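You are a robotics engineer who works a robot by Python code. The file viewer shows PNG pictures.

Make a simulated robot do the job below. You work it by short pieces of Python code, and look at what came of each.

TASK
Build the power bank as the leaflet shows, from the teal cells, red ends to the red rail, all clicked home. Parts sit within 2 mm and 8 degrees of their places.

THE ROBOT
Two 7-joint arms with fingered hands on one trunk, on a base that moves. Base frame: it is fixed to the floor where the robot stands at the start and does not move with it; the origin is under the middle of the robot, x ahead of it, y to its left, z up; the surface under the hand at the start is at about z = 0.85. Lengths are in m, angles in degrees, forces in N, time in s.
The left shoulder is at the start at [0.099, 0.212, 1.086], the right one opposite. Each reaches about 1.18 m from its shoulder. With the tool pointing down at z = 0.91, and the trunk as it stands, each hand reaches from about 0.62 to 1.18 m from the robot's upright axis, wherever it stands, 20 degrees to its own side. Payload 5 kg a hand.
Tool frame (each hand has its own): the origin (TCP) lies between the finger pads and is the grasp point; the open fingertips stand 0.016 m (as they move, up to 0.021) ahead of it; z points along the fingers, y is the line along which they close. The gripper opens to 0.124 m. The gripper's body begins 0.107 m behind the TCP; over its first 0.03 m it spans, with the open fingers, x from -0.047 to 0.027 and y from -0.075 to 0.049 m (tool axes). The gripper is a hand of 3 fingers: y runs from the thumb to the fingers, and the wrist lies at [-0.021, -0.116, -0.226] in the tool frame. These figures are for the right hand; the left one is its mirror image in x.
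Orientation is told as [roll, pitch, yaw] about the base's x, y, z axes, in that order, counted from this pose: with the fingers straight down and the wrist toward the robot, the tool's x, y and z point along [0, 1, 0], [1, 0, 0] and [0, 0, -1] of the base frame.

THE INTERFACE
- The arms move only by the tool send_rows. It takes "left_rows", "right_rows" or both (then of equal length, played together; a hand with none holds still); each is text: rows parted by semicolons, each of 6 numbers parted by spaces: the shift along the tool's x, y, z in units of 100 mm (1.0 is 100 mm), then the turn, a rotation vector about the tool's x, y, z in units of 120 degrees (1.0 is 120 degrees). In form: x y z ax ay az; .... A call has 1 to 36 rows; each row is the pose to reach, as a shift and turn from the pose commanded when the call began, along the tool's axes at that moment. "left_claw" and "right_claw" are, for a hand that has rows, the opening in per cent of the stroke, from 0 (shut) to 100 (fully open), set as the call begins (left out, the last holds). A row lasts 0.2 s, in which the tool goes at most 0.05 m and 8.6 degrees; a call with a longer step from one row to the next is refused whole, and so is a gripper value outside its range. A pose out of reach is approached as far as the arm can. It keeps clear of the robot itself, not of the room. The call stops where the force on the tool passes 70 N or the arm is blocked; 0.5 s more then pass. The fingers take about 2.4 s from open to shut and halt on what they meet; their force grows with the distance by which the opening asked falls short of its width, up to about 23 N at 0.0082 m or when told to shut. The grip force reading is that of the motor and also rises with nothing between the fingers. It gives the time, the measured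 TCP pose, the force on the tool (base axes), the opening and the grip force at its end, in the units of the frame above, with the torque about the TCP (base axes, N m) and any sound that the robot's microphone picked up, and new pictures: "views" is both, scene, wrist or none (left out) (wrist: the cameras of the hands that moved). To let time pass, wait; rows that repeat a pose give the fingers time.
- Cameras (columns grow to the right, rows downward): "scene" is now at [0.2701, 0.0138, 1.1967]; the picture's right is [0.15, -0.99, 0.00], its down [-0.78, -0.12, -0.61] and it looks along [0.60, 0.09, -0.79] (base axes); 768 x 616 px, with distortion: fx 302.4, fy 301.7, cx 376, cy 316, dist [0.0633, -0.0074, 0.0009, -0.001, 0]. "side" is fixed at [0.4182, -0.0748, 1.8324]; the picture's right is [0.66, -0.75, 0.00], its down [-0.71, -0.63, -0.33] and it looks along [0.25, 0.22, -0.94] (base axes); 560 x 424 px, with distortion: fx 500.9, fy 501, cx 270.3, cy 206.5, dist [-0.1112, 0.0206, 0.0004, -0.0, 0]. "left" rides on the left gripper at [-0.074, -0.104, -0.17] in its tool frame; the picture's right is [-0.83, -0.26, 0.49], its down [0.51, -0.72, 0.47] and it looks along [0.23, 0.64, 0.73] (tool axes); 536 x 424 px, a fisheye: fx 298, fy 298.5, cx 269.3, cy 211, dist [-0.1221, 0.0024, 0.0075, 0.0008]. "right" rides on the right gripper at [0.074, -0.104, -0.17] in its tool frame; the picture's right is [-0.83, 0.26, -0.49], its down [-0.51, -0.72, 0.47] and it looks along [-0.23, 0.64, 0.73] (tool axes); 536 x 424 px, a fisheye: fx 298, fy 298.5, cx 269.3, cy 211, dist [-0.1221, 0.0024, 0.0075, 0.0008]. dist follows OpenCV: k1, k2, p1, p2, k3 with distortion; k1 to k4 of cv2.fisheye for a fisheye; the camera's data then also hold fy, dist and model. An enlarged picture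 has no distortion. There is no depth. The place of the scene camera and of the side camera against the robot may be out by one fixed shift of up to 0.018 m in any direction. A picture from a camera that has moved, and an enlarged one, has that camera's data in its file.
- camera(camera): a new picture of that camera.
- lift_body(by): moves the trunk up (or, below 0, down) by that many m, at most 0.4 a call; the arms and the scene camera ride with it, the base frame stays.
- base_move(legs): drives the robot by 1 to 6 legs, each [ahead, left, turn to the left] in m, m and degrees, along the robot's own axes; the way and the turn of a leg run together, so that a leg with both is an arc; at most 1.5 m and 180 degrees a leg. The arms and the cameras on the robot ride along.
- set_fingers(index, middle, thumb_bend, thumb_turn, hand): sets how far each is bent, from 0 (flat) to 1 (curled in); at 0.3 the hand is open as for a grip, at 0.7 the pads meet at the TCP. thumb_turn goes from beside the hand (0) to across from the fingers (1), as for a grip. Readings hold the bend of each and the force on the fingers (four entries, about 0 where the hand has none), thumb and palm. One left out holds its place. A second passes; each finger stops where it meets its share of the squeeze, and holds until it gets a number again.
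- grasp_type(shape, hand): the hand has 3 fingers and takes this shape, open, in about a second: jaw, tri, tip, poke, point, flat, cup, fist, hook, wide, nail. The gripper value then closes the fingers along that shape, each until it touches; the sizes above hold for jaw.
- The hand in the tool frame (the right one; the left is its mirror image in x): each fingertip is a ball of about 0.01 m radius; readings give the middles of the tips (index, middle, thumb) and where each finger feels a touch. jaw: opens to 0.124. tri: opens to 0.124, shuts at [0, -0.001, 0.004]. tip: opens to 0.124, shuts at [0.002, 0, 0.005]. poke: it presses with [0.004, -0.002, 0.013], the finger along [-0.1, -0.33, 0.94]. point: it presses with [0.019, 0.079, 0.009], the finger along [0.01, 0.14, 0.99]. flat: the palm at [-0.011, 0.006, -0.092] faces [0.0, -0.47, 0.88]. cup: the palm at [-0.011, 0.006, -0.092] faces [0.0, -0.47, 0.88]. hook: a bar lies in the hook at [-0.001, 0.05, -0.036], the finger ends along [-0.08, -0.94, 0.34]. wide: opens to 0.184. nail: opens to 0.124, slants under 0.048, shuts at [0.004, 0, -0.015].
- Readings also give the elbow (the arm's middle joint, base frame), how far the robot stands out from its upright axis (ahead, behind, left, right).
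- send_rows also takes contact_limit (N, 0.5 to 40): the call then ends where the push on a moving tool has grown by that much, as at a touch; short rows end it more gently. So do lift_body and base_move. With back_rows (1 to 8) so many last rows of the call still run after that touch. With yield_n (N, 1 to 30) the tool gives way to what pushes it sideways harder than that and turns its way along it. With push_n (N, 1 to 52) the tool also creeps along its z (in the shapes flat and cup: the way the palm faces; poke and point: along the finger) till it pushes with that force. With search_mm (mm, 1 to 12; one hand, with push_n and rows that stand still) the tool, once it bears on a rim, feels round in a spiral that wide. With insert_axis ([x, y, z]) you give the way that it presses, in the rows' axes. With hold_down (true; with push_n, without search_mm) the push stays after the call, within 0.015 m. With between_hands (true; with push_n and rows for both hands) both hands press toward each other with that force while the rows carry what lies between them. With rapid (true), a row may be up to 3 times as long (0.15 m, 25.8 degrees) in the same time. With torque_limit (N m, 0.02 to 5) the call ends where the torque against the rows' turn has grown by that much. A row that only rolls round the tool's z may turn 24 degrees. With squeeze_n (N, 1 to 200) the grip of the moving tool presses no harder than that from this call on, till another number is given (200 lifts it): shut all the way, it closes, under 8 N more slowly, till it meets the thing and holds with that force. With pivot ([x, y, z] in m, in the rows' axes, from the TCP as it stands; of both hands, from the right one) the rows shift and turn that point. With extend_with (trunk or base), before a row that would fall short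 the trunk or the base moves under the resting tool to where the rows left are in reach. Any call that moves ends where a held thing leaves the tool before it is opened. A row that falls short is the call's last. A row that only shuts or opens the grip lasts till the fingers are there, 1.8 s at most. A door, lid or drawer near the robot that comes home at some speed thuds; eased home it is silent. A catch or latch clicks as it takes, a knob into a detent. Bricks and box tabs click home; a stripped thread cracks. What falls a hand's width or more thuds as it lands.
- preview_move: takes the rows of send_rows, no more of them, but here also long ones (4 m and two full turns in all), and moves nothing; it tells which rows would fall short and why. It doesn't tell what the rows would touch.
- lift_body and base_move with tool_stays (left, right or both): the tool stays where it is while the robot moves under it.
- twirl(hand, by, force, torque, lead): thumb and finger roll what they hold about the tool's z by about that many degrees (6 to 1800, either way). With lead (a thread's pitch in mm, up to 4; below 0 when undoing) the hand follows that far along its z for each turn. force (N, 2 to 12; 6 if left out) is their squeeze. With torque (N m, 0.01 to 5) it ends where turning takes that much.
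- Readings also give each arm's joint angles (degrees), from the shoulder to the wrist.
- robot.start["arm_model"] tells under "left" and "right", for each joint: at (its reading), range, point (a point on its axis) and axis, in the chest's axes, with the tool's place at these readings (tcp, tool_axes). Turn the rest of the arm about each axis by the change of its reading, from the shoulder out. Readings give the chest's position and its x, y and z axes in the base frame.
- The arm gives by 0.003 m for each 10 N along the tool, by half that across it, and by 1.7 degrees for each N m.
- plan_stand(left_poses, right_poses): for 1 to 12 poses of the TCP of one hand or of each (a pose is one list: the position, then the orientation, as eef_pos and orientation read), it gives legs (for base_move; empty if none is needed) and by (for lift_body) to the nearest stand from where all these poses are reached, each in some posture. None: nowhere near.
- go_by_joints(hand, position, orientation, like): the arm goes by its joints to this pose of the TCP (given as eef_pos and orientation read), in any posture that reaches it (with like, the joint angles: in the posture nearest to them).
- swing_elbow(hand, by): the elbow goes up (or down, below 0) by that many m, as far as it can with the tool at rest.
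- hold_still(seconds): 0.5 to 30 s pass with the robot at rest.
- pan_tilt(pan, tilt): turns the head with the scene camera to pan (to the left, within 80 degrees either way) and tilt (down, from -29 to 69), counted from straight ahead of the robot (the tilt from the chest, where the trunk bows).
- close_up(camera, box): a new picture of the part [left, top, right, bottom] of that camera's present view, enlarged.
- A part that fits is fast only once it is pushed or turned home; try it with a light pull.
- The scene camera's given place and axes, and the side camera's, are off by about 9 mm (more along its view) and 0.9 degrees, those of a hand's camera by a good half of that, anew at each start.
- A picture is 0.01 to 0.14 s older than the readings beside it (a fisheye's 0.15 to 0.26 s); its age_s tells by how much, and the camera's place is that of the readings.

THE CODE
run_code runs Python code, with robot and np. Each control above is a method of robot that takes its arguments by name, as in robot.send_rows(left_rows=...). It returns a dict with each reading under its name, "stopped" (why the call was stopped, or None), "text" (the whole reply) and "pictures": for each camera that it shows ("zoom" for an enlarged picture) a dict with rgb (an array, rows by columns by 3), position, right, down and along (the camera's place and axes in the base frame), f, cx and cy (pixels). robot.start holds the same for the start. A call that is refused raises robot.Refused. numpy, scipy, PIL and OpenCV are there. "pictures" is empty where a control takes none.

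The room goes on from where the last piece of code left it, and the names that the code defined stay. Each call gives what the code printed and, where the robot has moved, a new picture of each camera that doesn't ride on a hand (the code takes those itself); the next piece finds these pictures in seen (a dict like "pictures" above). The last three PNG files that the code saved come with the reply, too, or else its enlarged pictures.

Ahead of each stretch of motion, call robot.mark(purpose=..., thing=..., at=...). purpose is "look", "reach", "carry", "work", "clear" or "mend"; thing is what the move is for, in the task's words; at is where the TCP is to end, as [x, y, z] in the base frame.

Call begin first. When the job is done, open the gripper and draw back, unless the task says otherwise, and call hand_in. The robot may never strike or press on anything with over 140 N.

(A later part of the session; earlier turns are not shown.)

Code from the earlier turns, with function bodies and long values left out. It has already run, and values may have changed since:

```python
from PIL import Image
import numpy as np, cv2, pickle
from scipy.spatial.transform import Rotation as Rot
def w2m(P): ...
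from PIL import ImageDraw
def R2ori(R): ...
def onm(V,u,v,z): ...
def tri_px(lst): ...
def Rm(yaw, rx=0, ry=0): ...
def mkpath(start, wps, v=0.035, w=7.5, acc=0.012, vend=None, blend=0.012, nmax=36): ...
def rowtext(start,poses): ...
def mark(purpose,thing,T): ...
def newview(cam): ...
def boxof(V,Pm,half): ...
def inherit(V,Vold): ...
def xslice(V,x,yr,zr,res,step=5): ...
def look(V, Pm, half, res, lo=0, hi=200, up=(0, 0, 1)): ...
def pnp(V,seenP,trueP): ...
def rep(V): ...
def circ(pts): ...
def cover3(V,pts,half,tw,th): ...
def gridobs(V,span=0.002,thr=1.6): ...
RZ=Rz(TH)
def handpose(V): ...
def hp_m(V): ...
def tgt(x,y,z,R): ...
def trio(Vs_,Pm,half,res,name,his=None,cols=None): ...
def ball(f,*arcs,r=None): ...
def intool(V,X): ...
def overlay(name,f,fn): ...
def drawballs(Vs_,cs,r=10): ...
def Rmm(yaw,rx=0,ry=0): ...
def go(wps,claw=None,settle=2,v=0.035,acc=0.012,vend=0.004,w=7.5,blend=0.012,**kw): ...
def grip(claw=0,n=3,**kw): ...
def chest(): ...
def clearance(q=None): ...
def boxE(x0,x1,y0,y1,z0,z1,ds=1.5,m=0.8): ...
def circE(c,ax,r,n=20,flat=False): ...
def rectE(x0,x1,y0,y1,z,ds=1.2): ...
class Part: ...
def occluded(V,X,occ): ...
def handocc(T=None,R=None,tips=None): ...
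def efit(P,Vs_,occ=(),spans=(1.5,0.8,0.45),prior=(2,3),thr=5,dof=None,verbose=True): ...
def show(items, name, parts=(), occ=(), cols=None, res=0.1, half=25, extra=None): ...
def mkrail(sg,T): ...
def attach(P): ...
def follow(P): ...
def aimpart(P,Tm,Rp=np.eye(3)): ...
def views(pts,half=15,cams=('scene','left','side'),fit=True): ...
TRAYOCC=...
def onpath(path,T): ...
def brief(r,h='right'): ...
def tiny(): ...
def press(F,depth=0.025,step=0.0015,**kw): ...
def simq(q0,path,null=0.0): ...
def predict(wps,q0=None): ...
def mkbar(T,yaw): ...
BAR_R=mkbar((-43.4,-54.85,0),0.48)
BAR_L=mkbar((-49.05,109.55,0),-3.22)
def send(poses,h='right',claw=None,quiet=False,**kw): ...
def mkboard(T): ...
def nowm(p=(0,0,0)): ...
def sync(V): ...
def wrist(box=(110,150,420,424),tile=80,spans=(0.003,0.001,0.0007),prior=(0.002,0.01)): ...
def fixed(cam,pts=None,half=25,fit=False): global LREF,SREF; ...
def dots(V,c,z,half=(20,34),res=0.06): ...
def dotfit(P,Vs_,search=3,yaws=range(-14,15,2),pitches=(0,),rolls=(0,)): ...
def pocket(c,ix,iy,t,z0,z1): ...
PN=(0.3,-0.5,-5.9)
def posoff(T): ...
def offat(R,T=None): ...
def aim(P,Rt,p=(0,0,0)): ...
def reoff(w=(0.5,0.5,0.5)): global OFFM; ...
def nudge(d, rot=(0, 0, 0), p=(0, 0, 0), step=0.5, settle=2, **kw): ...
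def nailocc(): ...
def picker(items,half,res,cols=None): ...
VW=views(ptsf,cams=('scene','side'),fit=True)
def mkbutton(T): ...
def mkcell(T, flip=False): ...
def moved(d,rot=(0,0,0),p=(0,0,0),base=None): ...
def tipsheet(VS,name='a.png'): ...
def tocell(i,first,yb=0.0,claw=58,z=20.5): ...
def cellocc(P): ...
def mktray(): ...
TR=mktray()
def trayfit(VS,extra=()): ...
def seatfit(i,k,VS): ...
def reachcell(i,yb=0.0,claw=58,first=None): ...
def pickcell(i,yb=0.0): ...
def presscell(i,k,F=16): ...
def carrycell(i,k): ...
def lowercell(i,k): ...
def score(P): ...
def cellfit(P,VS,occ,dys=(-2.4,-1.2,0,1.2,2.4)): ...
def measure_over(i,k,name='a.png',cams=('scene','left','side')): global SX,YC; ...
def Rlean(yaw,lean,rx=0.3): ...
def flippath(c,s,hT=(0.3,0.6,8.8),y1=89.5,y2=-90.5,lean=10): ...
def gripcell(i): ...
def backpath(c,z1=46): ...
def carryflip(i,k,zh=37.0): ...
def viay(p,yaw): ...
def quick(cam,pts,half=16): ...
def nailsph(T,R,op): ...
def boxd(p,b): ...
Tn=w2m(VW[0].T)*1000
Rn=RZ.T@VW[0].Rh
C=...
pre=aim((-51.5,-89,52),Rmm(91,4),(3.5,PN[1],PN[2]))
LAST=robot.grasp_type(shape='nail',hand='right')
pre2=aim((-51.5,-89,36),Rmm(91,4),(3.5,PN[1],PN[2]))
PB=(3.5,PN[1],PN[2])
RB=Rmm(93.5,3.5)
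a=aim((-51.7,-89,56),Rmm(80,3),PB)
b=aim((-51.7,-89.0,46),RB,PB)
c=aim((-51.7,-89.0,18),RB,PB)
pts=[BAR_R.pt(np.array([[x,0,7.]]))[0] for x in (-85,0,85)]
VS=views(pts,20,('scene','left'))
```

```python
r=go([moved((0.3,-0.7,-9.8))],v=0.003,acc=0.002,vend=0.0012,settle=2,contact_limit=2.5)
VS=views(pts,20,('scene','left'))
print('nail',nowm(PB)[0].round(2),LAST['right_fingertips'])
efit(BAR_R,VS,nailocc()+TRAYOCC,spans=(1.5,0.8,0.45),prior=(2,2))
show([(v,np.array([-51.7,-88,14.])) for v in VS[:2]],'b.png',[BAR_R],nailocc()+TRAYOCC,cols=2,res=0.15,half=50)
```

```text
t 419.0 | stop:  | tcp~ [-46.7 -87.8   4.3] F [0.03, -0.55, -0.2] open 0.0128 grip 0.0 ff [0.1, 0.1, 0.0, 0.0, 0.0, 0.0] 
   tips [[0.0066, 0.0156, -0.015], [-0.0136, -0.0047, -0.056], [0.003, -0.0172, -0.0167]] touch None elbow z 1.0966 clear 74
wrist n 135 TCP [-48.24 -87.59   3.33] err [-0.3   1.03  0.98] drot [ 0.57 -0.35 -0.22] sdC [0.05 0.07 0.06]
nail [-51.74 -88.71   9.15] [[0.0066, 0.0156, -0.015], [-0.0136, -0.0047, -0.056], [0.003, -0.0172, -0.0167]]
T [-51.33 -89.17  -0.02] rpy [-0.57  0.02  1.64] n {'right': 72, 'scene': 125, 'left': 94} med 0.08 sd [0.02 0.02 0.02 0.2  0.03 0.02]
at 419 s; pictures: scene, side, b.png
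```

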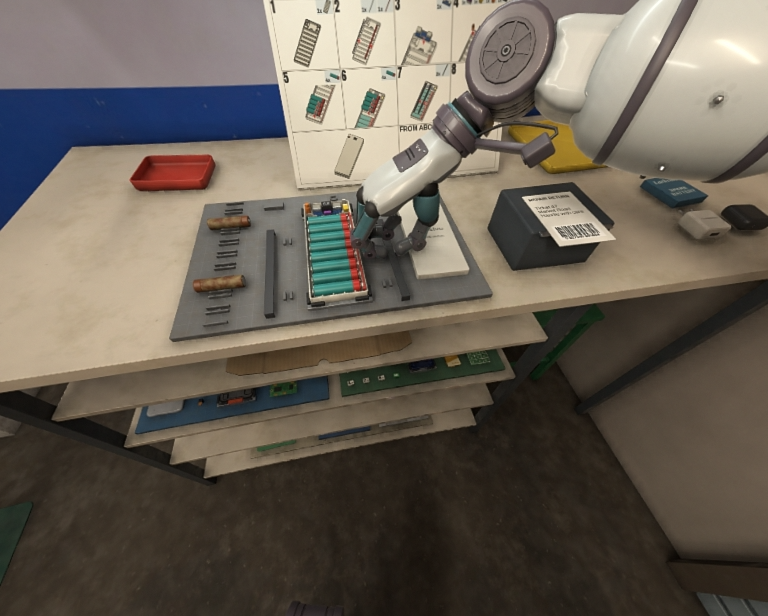

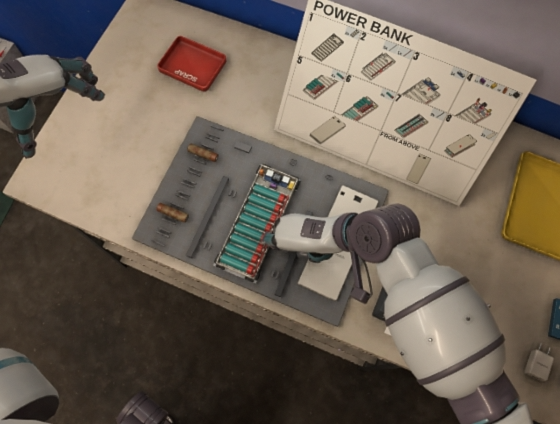

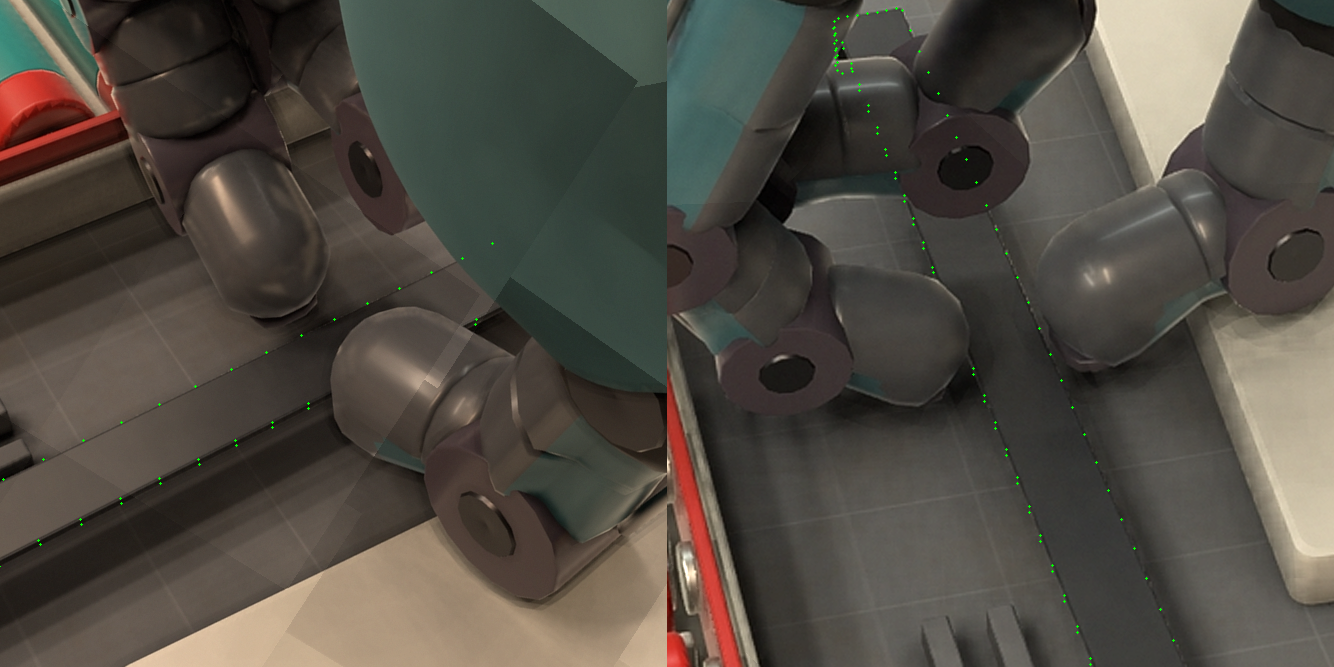

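```python
r=grip(0,4,squeeze_n=6)
VS=views(pts,20,('scene','left'))
print('nail',nowm(PB)[0].round(2),LAST['right_fingertips'])
efit(BAR_R,VS,nailocc()+TRAYOCC,spans=(3,2,1.2,0.8,0.45),prior=(2,3))
attach(BAR_R); print(BAR_R.hT.round(2), BAR_R.hR.round(3))
show([(v,np.array([-51.7,-88,14.])) for v in VS[:2]],'b.png',[BAR_R],nailocc()+TRAYOCC,cols=2,res=0.1,half=30)
```

```text
t 420.7 | stop:  | tcp~ [-46.7 -87.8   4.4] F [-0.04, -0.08, 0.05] open 0.0046 grip 5.3 ff [3.8, 0.0, 0.1, 0.1, 5.5, 0.0] 
   tips [[0.0058, 0.0121, -0.0139], [-0.0131, -0.0042, -0.0656], [0.0026, -0.0128, -0.0165]] touch [[-0.0007, 0.0037, -0.007], None, [0.0048, -0.0071, -0.0081]] elbow z 1.0966 clear 74
wrist n 140 TCP [-48.16 -87.67   3.41] err [-0.22  0.95  1.05] drot [ 0.59 -0.38 -0.23] sdC [0.05 0.07 0.06]
nail [-51.66 -88.79   9.22] [[0.0058, 0.0121, -0.0139], [-0.0131, -0.0042, -0.0656], [0.0026, -0.0128, -0.0165]]
T [-51.63 -88.94   0.38] rpy [0.5  0.18 1.04] n {'right': 65, 'scene': 128, 'left': 99} med 0.09 sd [0.02 0.02 0.03 0.2  0.03 0.02]
[ 3.57 -1.28  2.91] [[-0.999 -0.039 -0.014]
 [-0.04   0.997  0.062]
 [ 0.011  0.062 -0.998]]
at 421 s; pictures: scene, side, b.png
```

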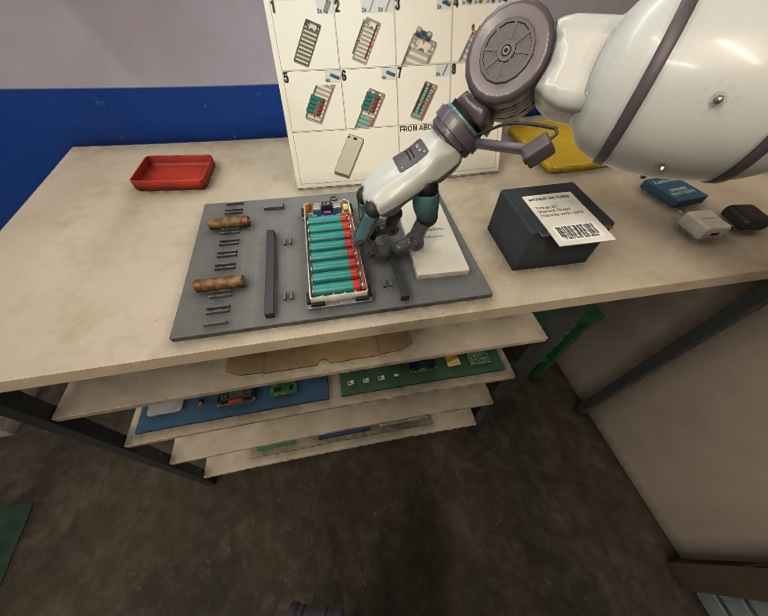

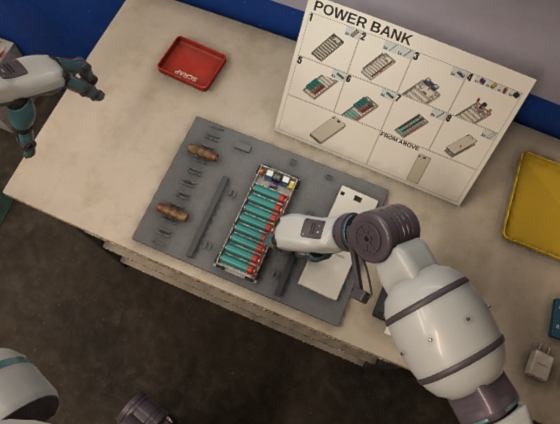

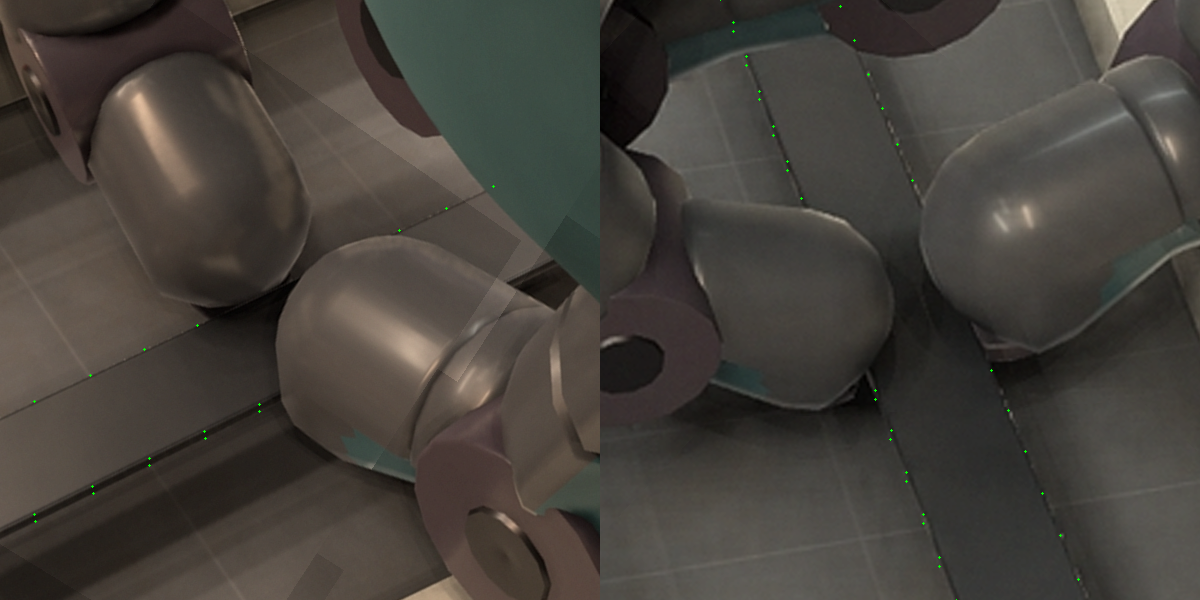

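```python
def barseat(s): return TR.pt(np.array([[-18.75,s*15.05,17.]]))[0]
print(TR.pose(),barseat(-1))
S=barseat(-1)
reoff((0.5,0.5,0.5))
Rp=TR.R.copy(); Rp=Rot.from_euler('z',Rot.from_matrix(TR.R).as_euler('xyz')[2]).as_matrix()
wps=[moved((0,0,30)),aimpart(BAR_R,[S[0]-6,-70,38],Rp),aimpart(BAR_R,[S[0],S[1],36],Rp),aimpart(BAR_R,[S[0],S[1],24.5],Rp)]
predict(wps)
mark('carry','right bar',aimpart(BAR_R,S,Rp)[0])
r=go(wps,v=0.012,acc=0.004,vend=0.002,blend=0.008)
V=wrist(); sync(V); follow(BAR_R); print(BAR_R.pose())
pts=[BAR_R.pt(np.array([[x,0,2.]]))[0] for x in (-88,0,88)]
VS=[V]+[fixed(c,pts,h,fit=True) for c,h in (('scene',18),('left',15))]+[fixed('side',pts,12)]
oc=nailocc()
efit(BAR_R,VS,oc,spans=(2.5,1.5,0.8,0.45),prior=(2,3))
print(LAST['right_fingertips'])
show([(v,p) for v in VS[:3] for p in (pts[0],pts[2])],'b.png',[BAR_R],oc,cols=2,res=0.1,half=22)
```

```text
T [-20.35   0.45   0.  ] rpy [ 0.    0.   -0.02] [-39.101 -14.593  17.   ]
pred q [129.  28. -92. 102. 120. -57. -46.] elbow z 1.121 min clear 92 min margin 40 err 0.0000
t 424.0 | stop:  | tcp~ [-36.  -13.5  28.3] F [-0.07, 0.07, -0.09] open 0.0046 grip 4.9 ff [3.6, 0.0, 0.1, 0.0, 5.7, 0.0] 
   tips [[0.0059, 0.0108, -0.014], [-0.0135, -0.0041, -0.0673], [0.0026, -0.0128, -0.0165]] touch [[0.0002, 0.0039, -0.007], None, [0.0033, -0.0073, -0.0083]] elbow z 1.1099 clear 97
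wrist n 268 TCP [-35.47 -13.21  28.15] err [0.15 0.14 0.62] drot [ 0.39 -0.3  -0.25] sdC [0.04 0.04 0.04]
T [-38.94 -14.41  25.09] rpy [ 0.39 -0.3  -0.27]
T [-39.08 -14.48  25.29] rpy [0.97 0.17 0.01] n {'right': 67, 'scene': 91, 'left': 123, 'side': 92} med 0.10 sd [0.03 0.02 0.03 0.22 0.02 0.02]
[[0.0059, 0.0108, -0.014], [-0.0135, -0.0041, -0.0673], [0.0026, -0.0128, -0.0165]]
at 424 s; pictures: scene, side, b.png
```

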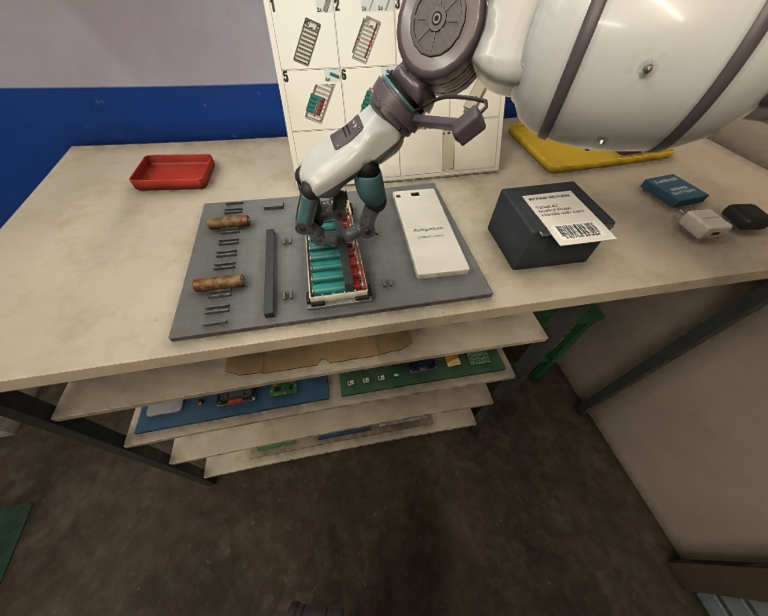

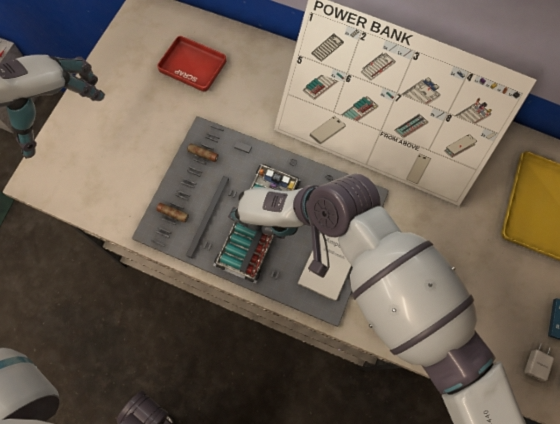

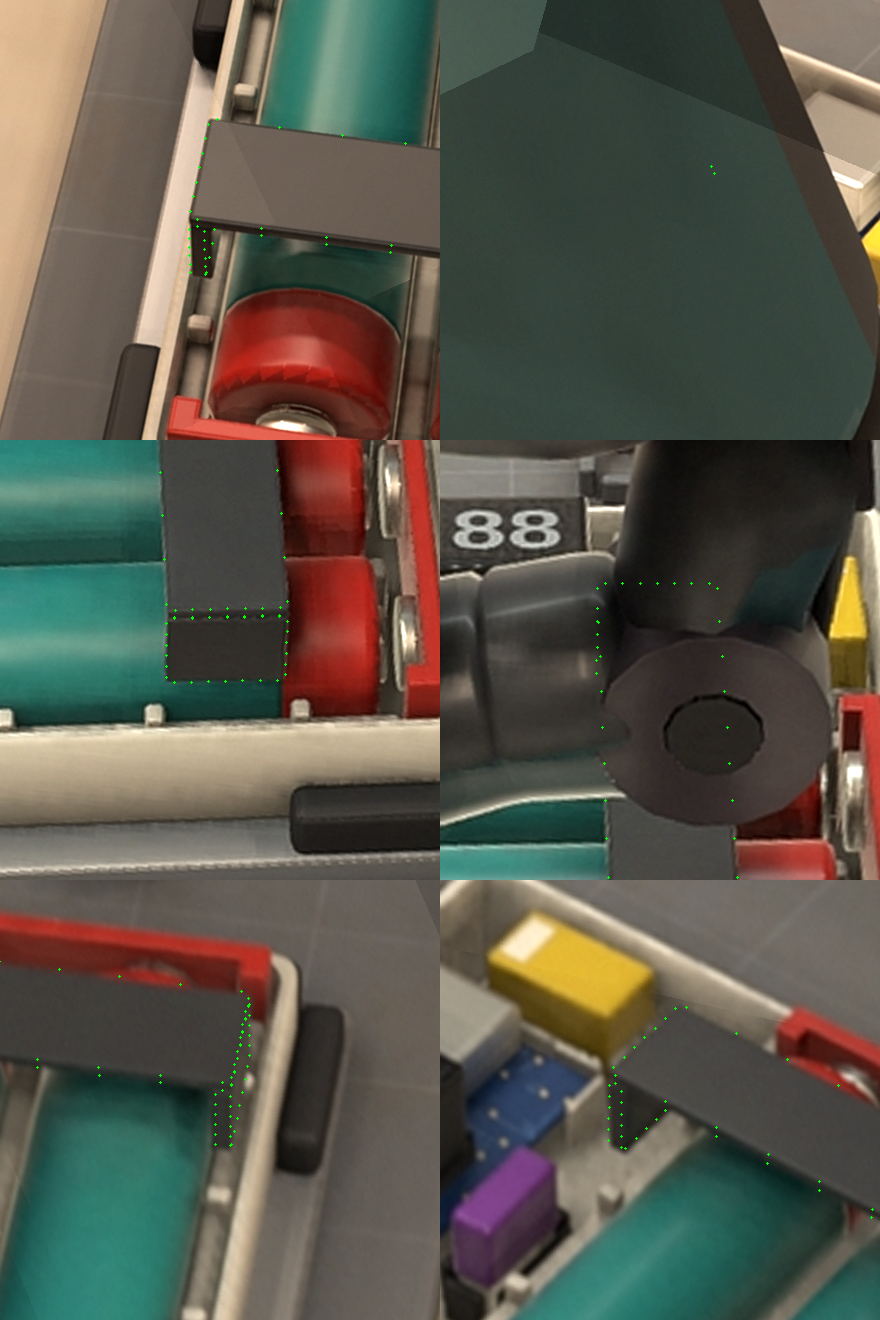

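```python
trayfit(VS,extra=nailocc())
print(TR.pose(),barseat(-1))
def pegs(xs=(-107.55,70.35),ys=(-22.4,-7.65,7.65,22.4),h=0.8):
    P=Part(boxes=[[x-h,x+h,y-h,y+h,17,20] for x in xs for y in ys]); P.T=TR.T.copy(); P.R=TR.R.copy(); return P
PG=pegs()
show([(v,p) for v in VS[:3] for p in (PG.pt(np.array([[-107.5,-15,20]]))[0],PG.pt(np.array([[70.3,-10,20]]))[0])],'b.png',[PG],(),cols=2,res=0.07,half=16)
```

```text
T [-20.4    0.52   0.  ] rpy [ 0.    0.   -0.07] n {'right': 340, 'scene': 206, 'left': 499, 'side': 364} med 0.12 sd [0.01 0.01 2.   3.   3.   0.01]
T [-20.4    0.52   0.  ] rpy [ 0.    0.   -0.07] [-39.1674 -14.5029  17.    ]
at 424 s; pictures: b.png
```

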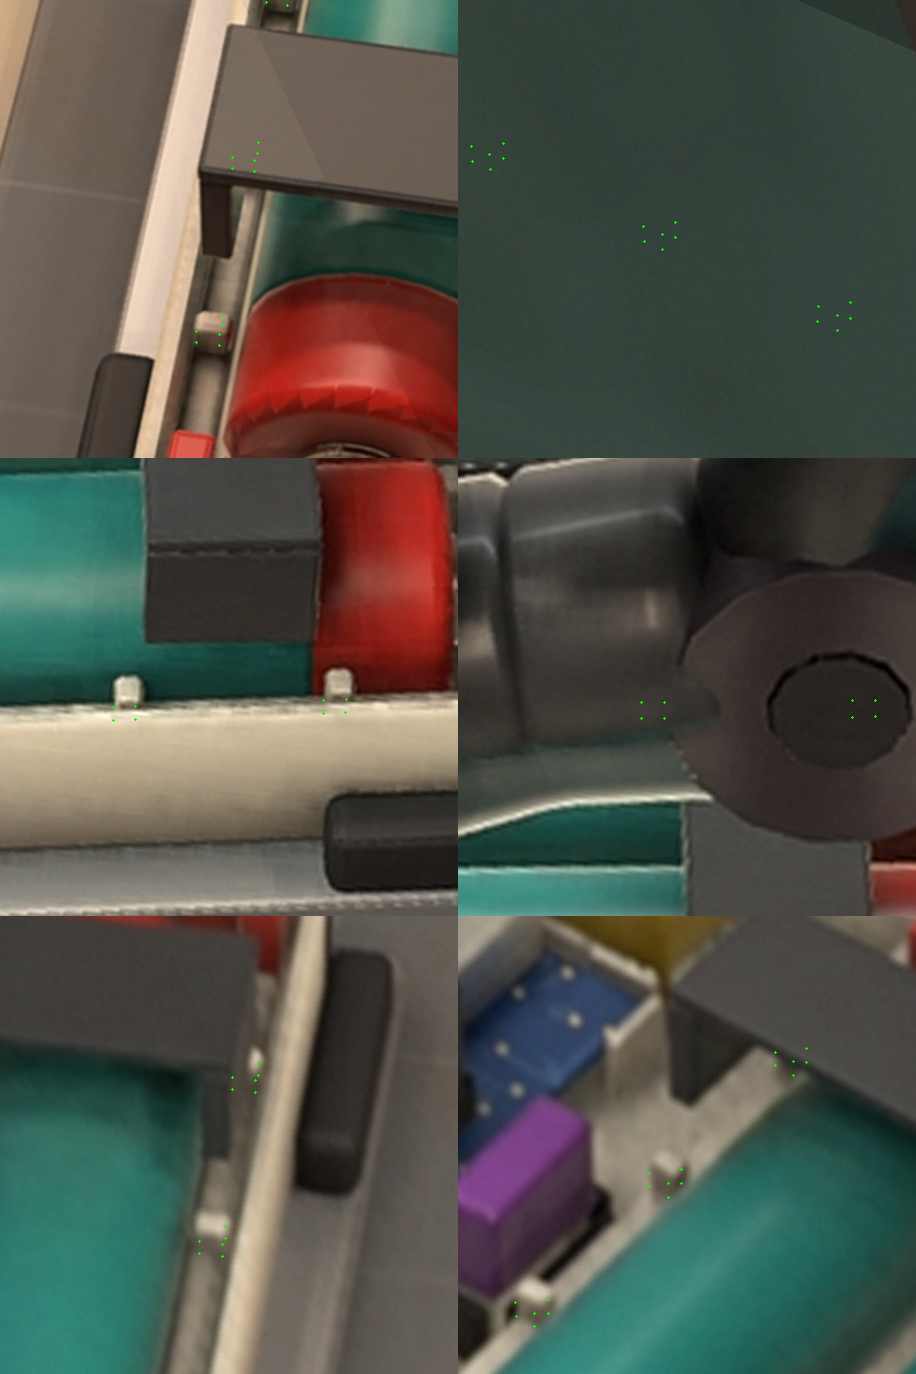

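```python
def barfit(B,cams=(('scene',18),('left',15),('side',12)),spans=(1.5,0.8,0.45),held=True):
    global VS,pts
    V=wrist(); sync(V)
    if held: follow(B)
    pts=[B.pt(np.array([[x,0,4.]]))[0] for x in (-88,0,88)]
    VS=[V]+[fixed(c,pts,h,fit=(c!='side')) for c,h in cams]
    oc=(nailocc() if LAST['right_shape']=='nail' else handocc())+TRAYOCC
    efit(B,VS,oc,spans=spans,prior=(2,3))
    e=[TR.R.T@(B.pt(np.array([[x,0,0.]]))[0]-TR.T) for x in (-89.05,89.05)]
    print('ends in tray',np.round(e,2).tolist(),'nail',nowm(PB)[0].round(2))
    show([(v,p) for v in VS[:3] for p in (pts[0],pts[2])][:1]+[(VS[1],pts[0]),(VS[2],pts[0]),(VS[2],pts[2])],'b.png',[B],oc,cols=2,res=0.08,half=20)
r=go([moved((0,0,-3.8))],v=0.002,acc=0.002,vend=0.001,settle=2,contact_limit=1.5)
barfit(BAR_R)
```

```text
t 425.2 | stop:  | tcp~ [-36.2 -13.2  24.1] F [0.17, 0.51, 0.09] open 0.0046 grip 4.8 ff [3.6, 0.0, 0.0, 0.0, 5.7, 0.0] 
   tips [[0.0059, 0.0108, -0.014], [-0.0135, -0.0041, -0.0673], [0.0026, -0.0128, -0.0165]] touch [[0.0001, 0.0042, -0.0071], None, [0.0031, -0.0067, -0.0086]] elbow z 1.1084 clear 95
wrist n 258 TCP [-35.95 -13.13  24.58] err [-0.33  0.22  0.84] drot [ 0.41 -0.29 -0.26] sdC [0.04 0.04 0.05]
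T [-39.61 -14.35  21.71] rpy [ 1.19  0.17 -0.01] n {'right': 67, 'scene': 88, 'left': 120, 'side': 88} med 0.10 sd [0.02 0.01 0.03 0.22 0.03 0.02]
ends in tray [[-108.24, -15.0, 21.97], [69.86, -14.8, 21.45]] nail [-39.53 -14.16  30.36]
at 425 s; pictures: scene, side, b.png
```

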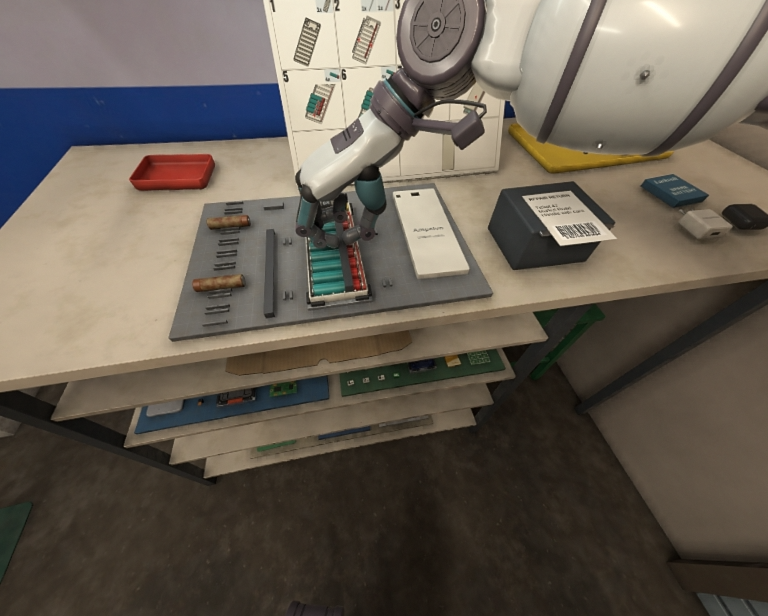

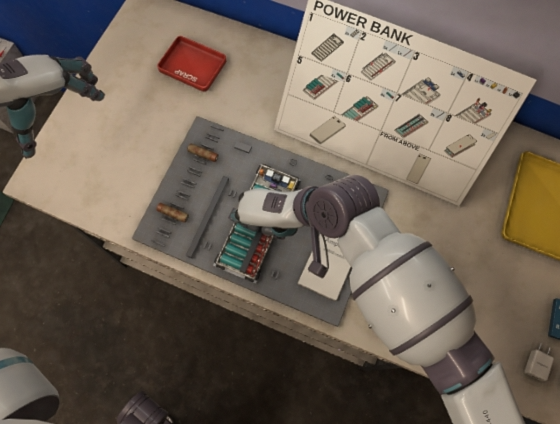

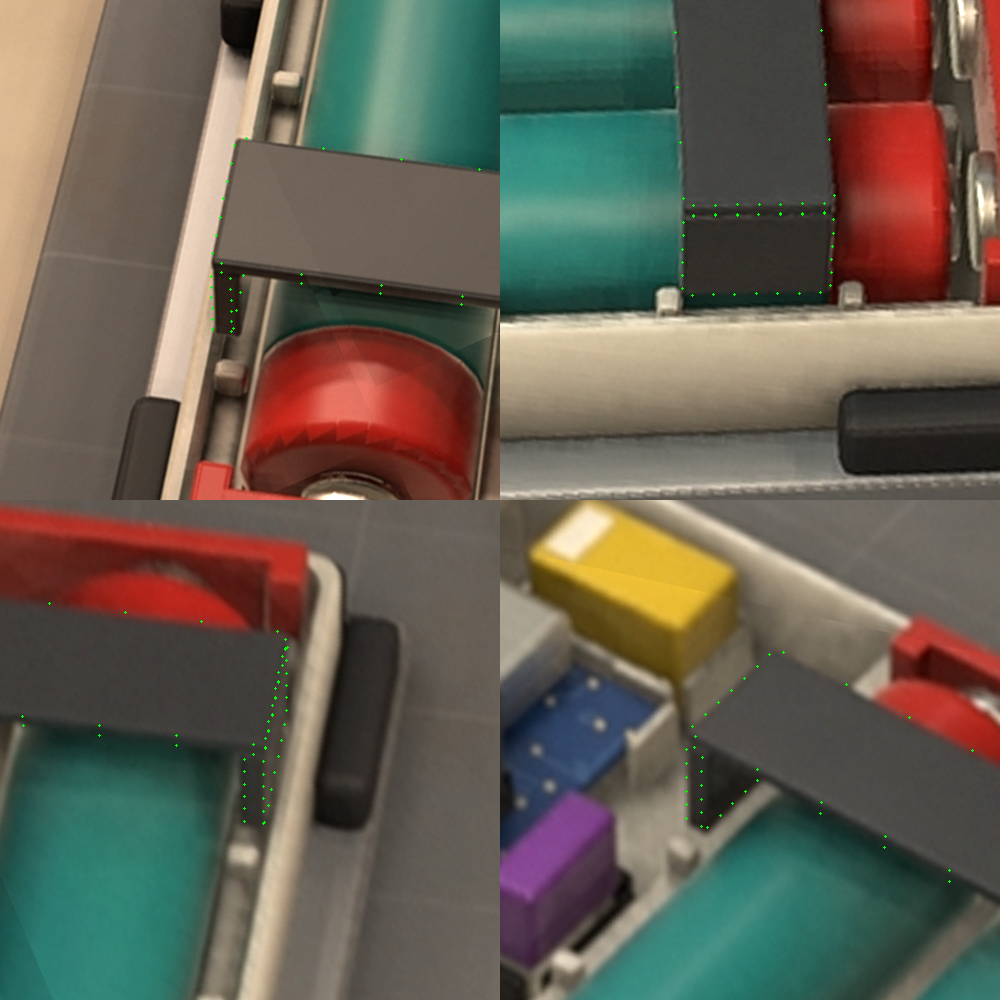

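```python
r=go([moved((0.8,-0.1,-0.9)),moved((0.9,-0.1,-5.4))],v=0.0012,acc=0.001,vend=0.0008,blend=0.0003,settle=2,contact_limit=2)
print(r.get('heard'))
barfit(BAR_R)
```

```text
t 426.7 | stop: stopped in row 5 (right hand): the force on the tool changed by as much as was asked; the commanded pose now lies on the row's line, as far along as t | tcp~ [-34.6 -14.2  22.2] F [0.4, -0.3, -0.1] open 0.0042 grip 5.1 ff [4.3, 0.0, 0.0, 0.0, 8.2, 0.0] 
   tips [[0.0059, 0.0108, -0.014], [-0.0135, -0.0041, -0.0673], [0.0026, -0.0128, -0.0165]] touch [[0.0038, 0.005, -0.0071], None, [0.0044, -0.006, -0.0074]] elbow z 1.1045 clear 92
None
wrist n 250 TCP [-35.07 -13.22  21.47] err [-0.27  0.23 -0.7 ] drot [ 0.41 -0.31 -0.24] sdC [0.04 0.04 0.05]
T [-38.68 -14.59  18.62] rpy [-1.26  0.06 -0.24] n {'right': 67, 'scene': 75, 'left': 128, 'side': 92} med 0.11 sd [0.02 0.02 0.03 0.28 0.03 0.02]
ends in tray [[-107.31, -14.88, 18.7], [70.79, -15.4, 18.53]] nail [-38.65 -14.25  27.26]
at 427 s; pictures: scene, side, b.png
```

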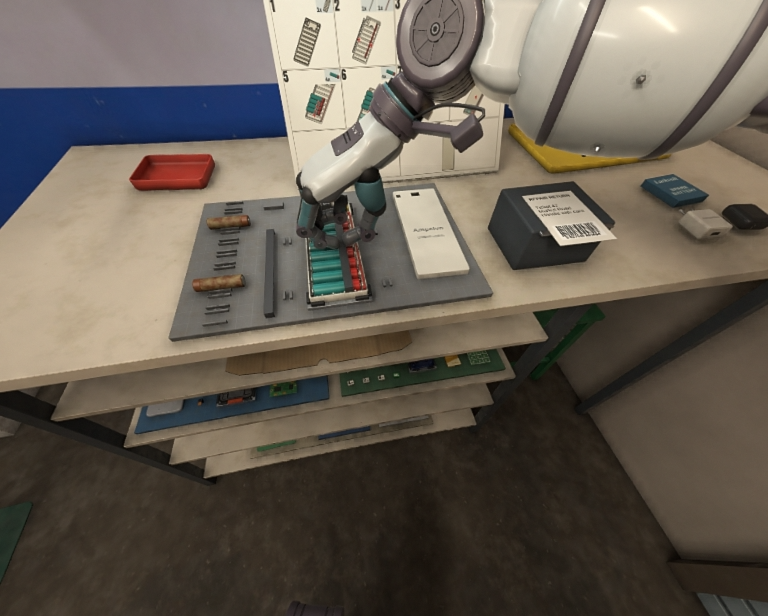

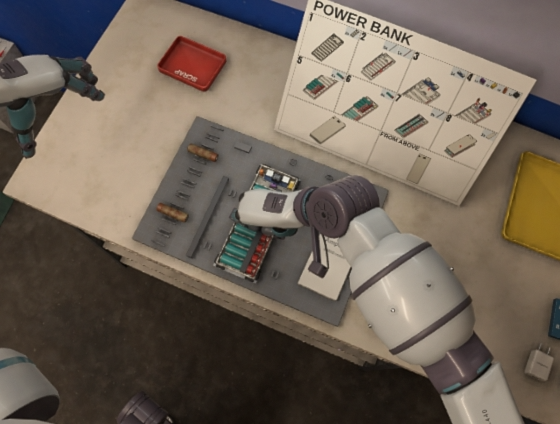

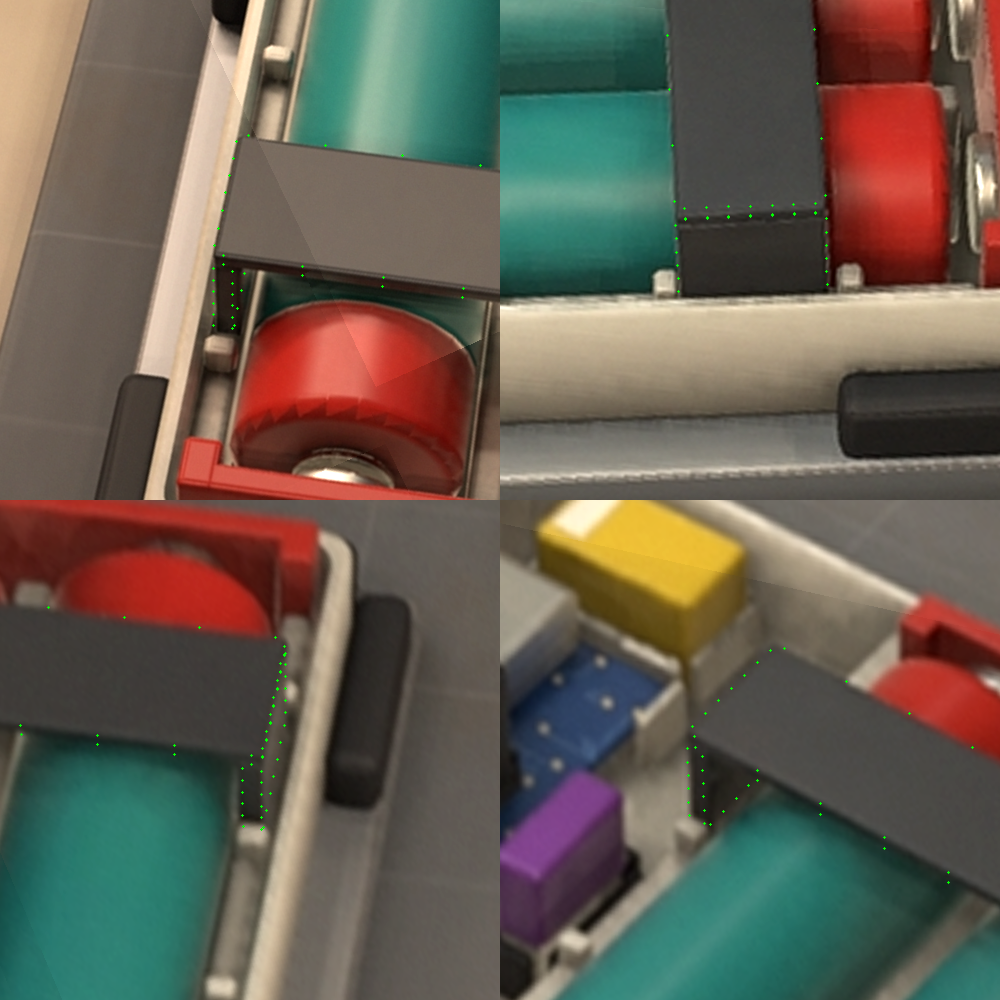

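```python
mark('work','right bar (press home)',moved((0,0,-2))[0])
r=press(13,depth=0.008,step=0.001)
print([l for l in r['text'].split('\n') if 'heard' in l])
barfit(BAR_R,held=False,spans=(2,1.2,0.8,0.45))
```

```text
t 428.6 | stop:  | tcp~ [-34.4 -14.   19.5] F [1.8, -0.9, 12.1] open 0.006 grip 4.9 ff [12.9, 0.1, 0.0, 0.0, 11.7, 0.0] 
   tips [[0.0052, 0.0114, -0.0146], [-0.0135, -0.0041, -0.0673], [0.0022, -0.0129, -0.0183]] touch [[0.0084, 0.0056, -0.0068], None, [0.0038, -0.0064, -0.0084]] elbow z 1.1061 clear 89
   >> ['heard: snap']
['heard: snap']
wrist n 244 TCP [-34.71 -13.24  19.63] err [0.08 0.21 6.15] drot [ 0.53 -0.33 -0.35] sdC [0.04 0.04 0.04]
T [-38.89 -14.45  17.43] rpy [-0.13  0.02 -0.15] n {'right': 67, 'scene': 78, 'left': 129, 'side': 85} med 0.09 sd [0.02 0.02 0.02 0.25 0.02 0.02]
ends in tray [[-107.52, -14.87, 17.47], [70.58, -15.12, 17.39]] nail [-38.29 -14.27  25.41]
at 429 s; pictures: scene, side, b.png
```

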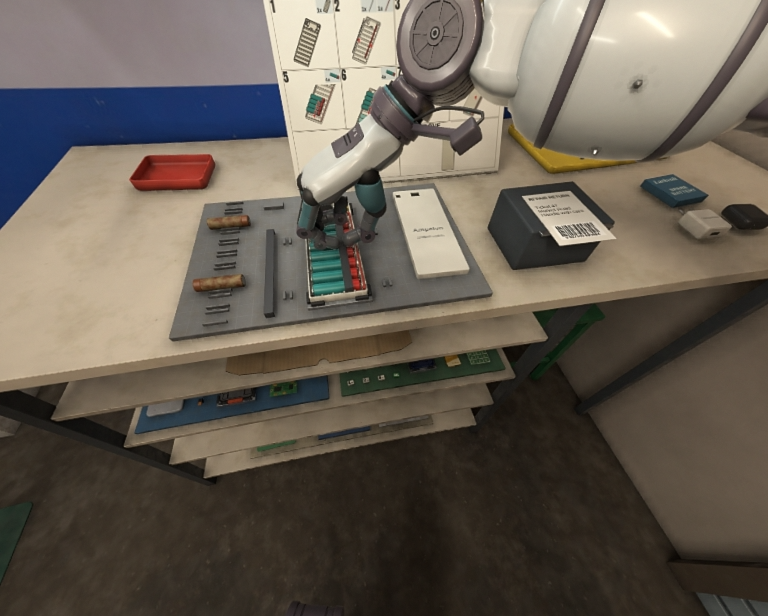

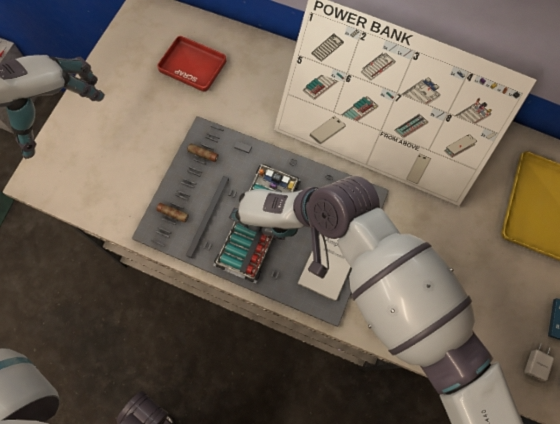

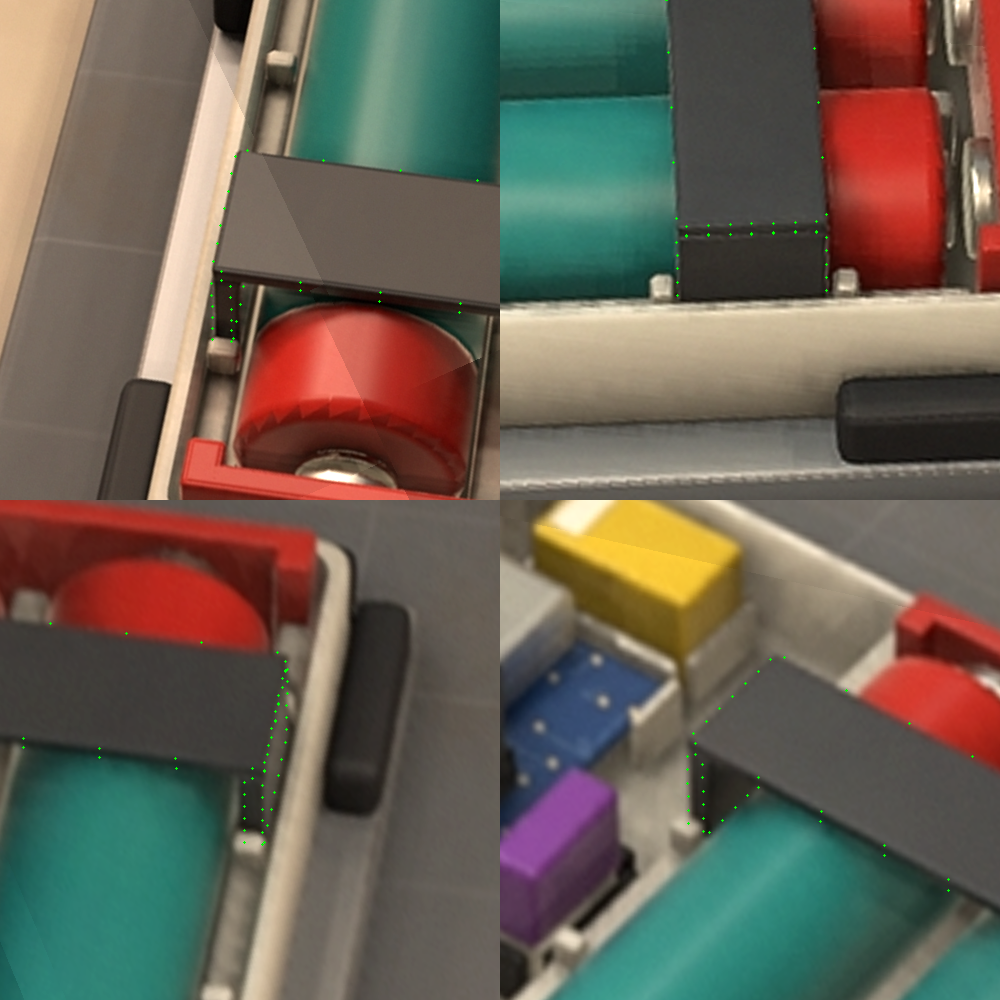

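```python
ptl=[BAR_L.pt(np.array([[x,0,7.]]))[0] for x in (-85,0,85)]
VL=[fixed(c,ptl,h,fit=True) for c,h in (('scene',18),('left',15))]
efit(BAR_L,VL,nailocc()+TRAYOCC,spans=(1.5,0.8,0.45),prior=(2,2),dof=(1,1,0,0,0,1))
mark('clear','right bar',moved((0,0,18))[0])
r=go([moved((0,0,5.5))],v=0.003,acc=0.003,vend=0.003,settle=0,quiet=True)
yl=Rot.from_matrix(BAR_L.R).as_euler('xyz',degrees=True)[2]
RB=Rmm(90+yl+2.2,3.5); PL=BAR_L.T.copy()
wps=[moved((0,0,0.6)),moved((0,0,16)),aim((PL[0],80,42),RB,PB),aim((PL[0]+0.3,PL[1],36),RB,PB),aim((PL[0]+0.3,PL[1],18),RB,PB)]
predict(wps)
r=send([wps[0]]*2,claw=9,quiet=True)
mark('reach','left bar',aim((PL[0],PL[1],9.2),RB,PB)[0])
r=go(wps[1:],v=0.014,acc=0.004,vend=0.003,blend=0.008)
VS=views(ptl,20,('scene','left'))
print('nail',nowm(PB)[0].round(2),LAST['right_fingertips'])
efit(BAR_L,VS,nailocc()+TRAYOCC,spans=(1.5,0.8,0.45),prior=(2,2))
show([(v,np.array([PL[0],PL[1],22.])) for v in VS],'b.png',[BAR_L],nailocc()+TRAYOCC,cols=3,res=0.25,half=60)
```

```text
T [-49.16  96.89   0.  ] rpy [0.   0.   0.66] n {'scene': 156, 'left': 134} med 0.06 sd [0.03 0.01 2.   2.   2.   0.01]
pred q [129.  17. -93. 101. 115. -52. -36.] elbow z 1.120 min clear 103 min margin 40 err 0.0000
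t 434.0 | stop:  | tcp~ [-45.2  99.3  13.7] F [-0.17, -0.01, 0.19] open 0.0103 grip 0.1 ff [0.0, 0.0, 0.0, 0.0, 0.1, 0.0] 
   tips [[0.0064, 0.0162, -0.0149], [-0.013, -0.0049, -0.0571], [0.0033, -0.0157, -0.0166]] touch None elbow z 1.1158 clear 98
wrist n 182 TCP [-44.92  99.56  12.76] err [0.47 1.64 0.61] drot [ 0.26 -0.7  -0.4 ] sdC [0.06 0.07 0.06]
nail [-48.47  98.53  18.56] [[0.0064, 0.0162, -0.0149], [-0.013, -0.0049, -0.0571], [0.0033, -0.0157, -0.0166]]
T [-49.17  96.89   0.06] rpy [-0.01 -0.02  0.66] n {'right': 66, 'scene': 141, 'left': 92} med 0.07 sd [0.03 0.01 0.03 0.23 0.02 0.01]
at 434 s; pictures: scene, side, b.png
```

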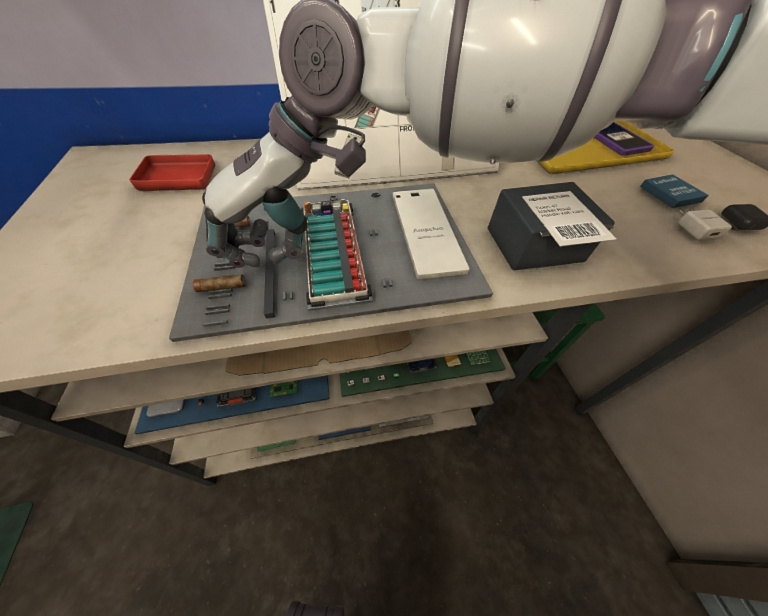

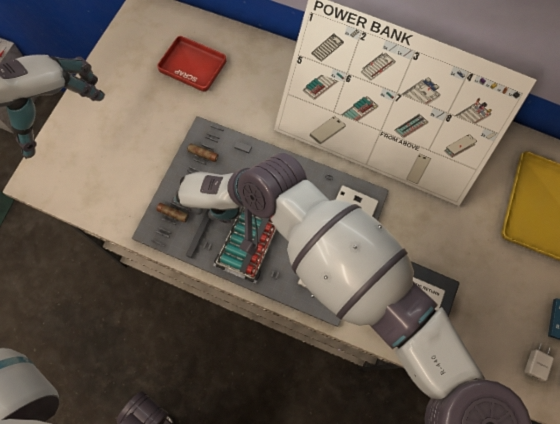

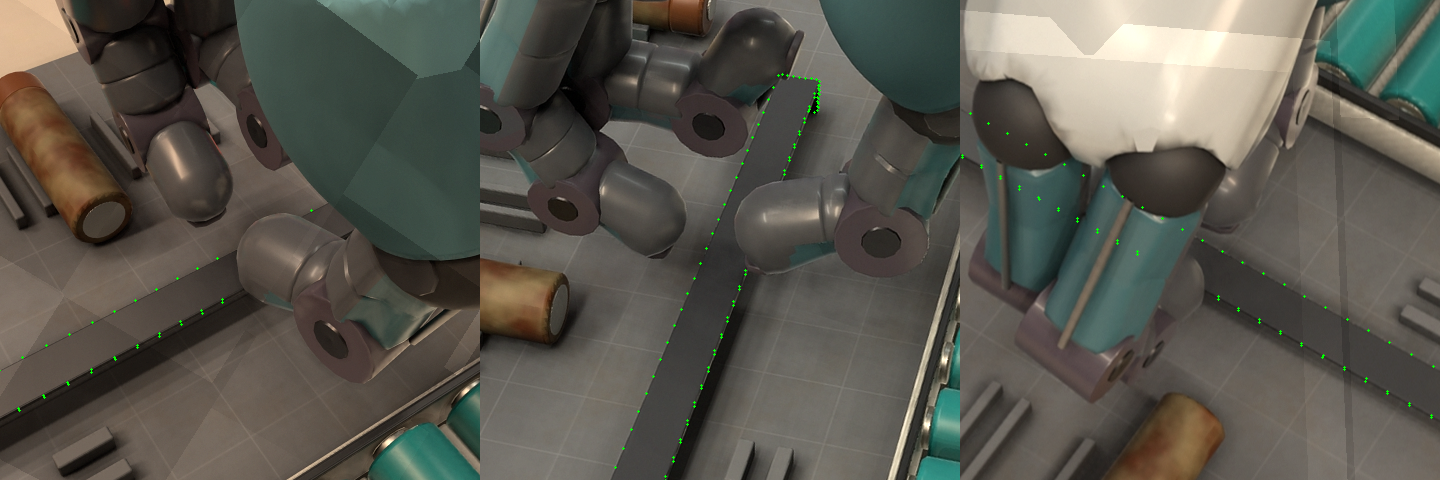

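```python
r=go([moved((-0.4,-2.2,-4.5)),moved((-0.4,-2.2,-9.3))],v=0.003,acc=0.002,vend=0.0012,blend=0.001,settle=2,contact_limit=2.5)
VS=views(ptl,20,('scene','left'))
print('nail',nowm(PB)[0].round(2),LAST['right_fingertips'])
efit(BAR_L,VS,nailocc()+TRAYOCC,spans=(1.5,0.8,0.45),prior=(2,2))
show([(v,np.array([PL[0],PL[1],14.])) for v in VS[:2]],'b.png',[BAR_L],nailocc()+TRAYOCC,cols=2,res=0.15,half=50)
```

```text
t 435.6 | stop:  | tcp~ [-44.1  95.8   3.7] F [-0.32, -0.23, -0.17] open 0.0103 grip 0.0 ff [0.1, 0.0, 0.0, 0.0, 0.0, 0.0] 
   tips [[0.0064, 0.0162, -0.0149], [-0.013, -0.0049, -0.0571], [0.0033, -0.0157, -0.0166]] touch None elbow z 1.1075 clear 89
wrist n 161 TCP [-45.52  96.22   3.64] err [0.27 0.49 0.79] drot [ 0.28 -0.69 -0.42] sdC [0.06 0.06 0.06]
nail [-49.07  95.18   9.44] [[0.0064, 0.0162, -0.0149], [-0.013, -0.0049, -0.0571], [0.0033, -0.0157, -0.0166]]
T [-49.19  96.84   0.07] rpy [-0.22 -0.01  0.65] n {'right': 73, 'scene': 135, 'left': 97} med 0.08 sd [0.03 0.02 0.03 0.2  0.03 0.01]
at 436 s; pictures: scene, side, b.png
```

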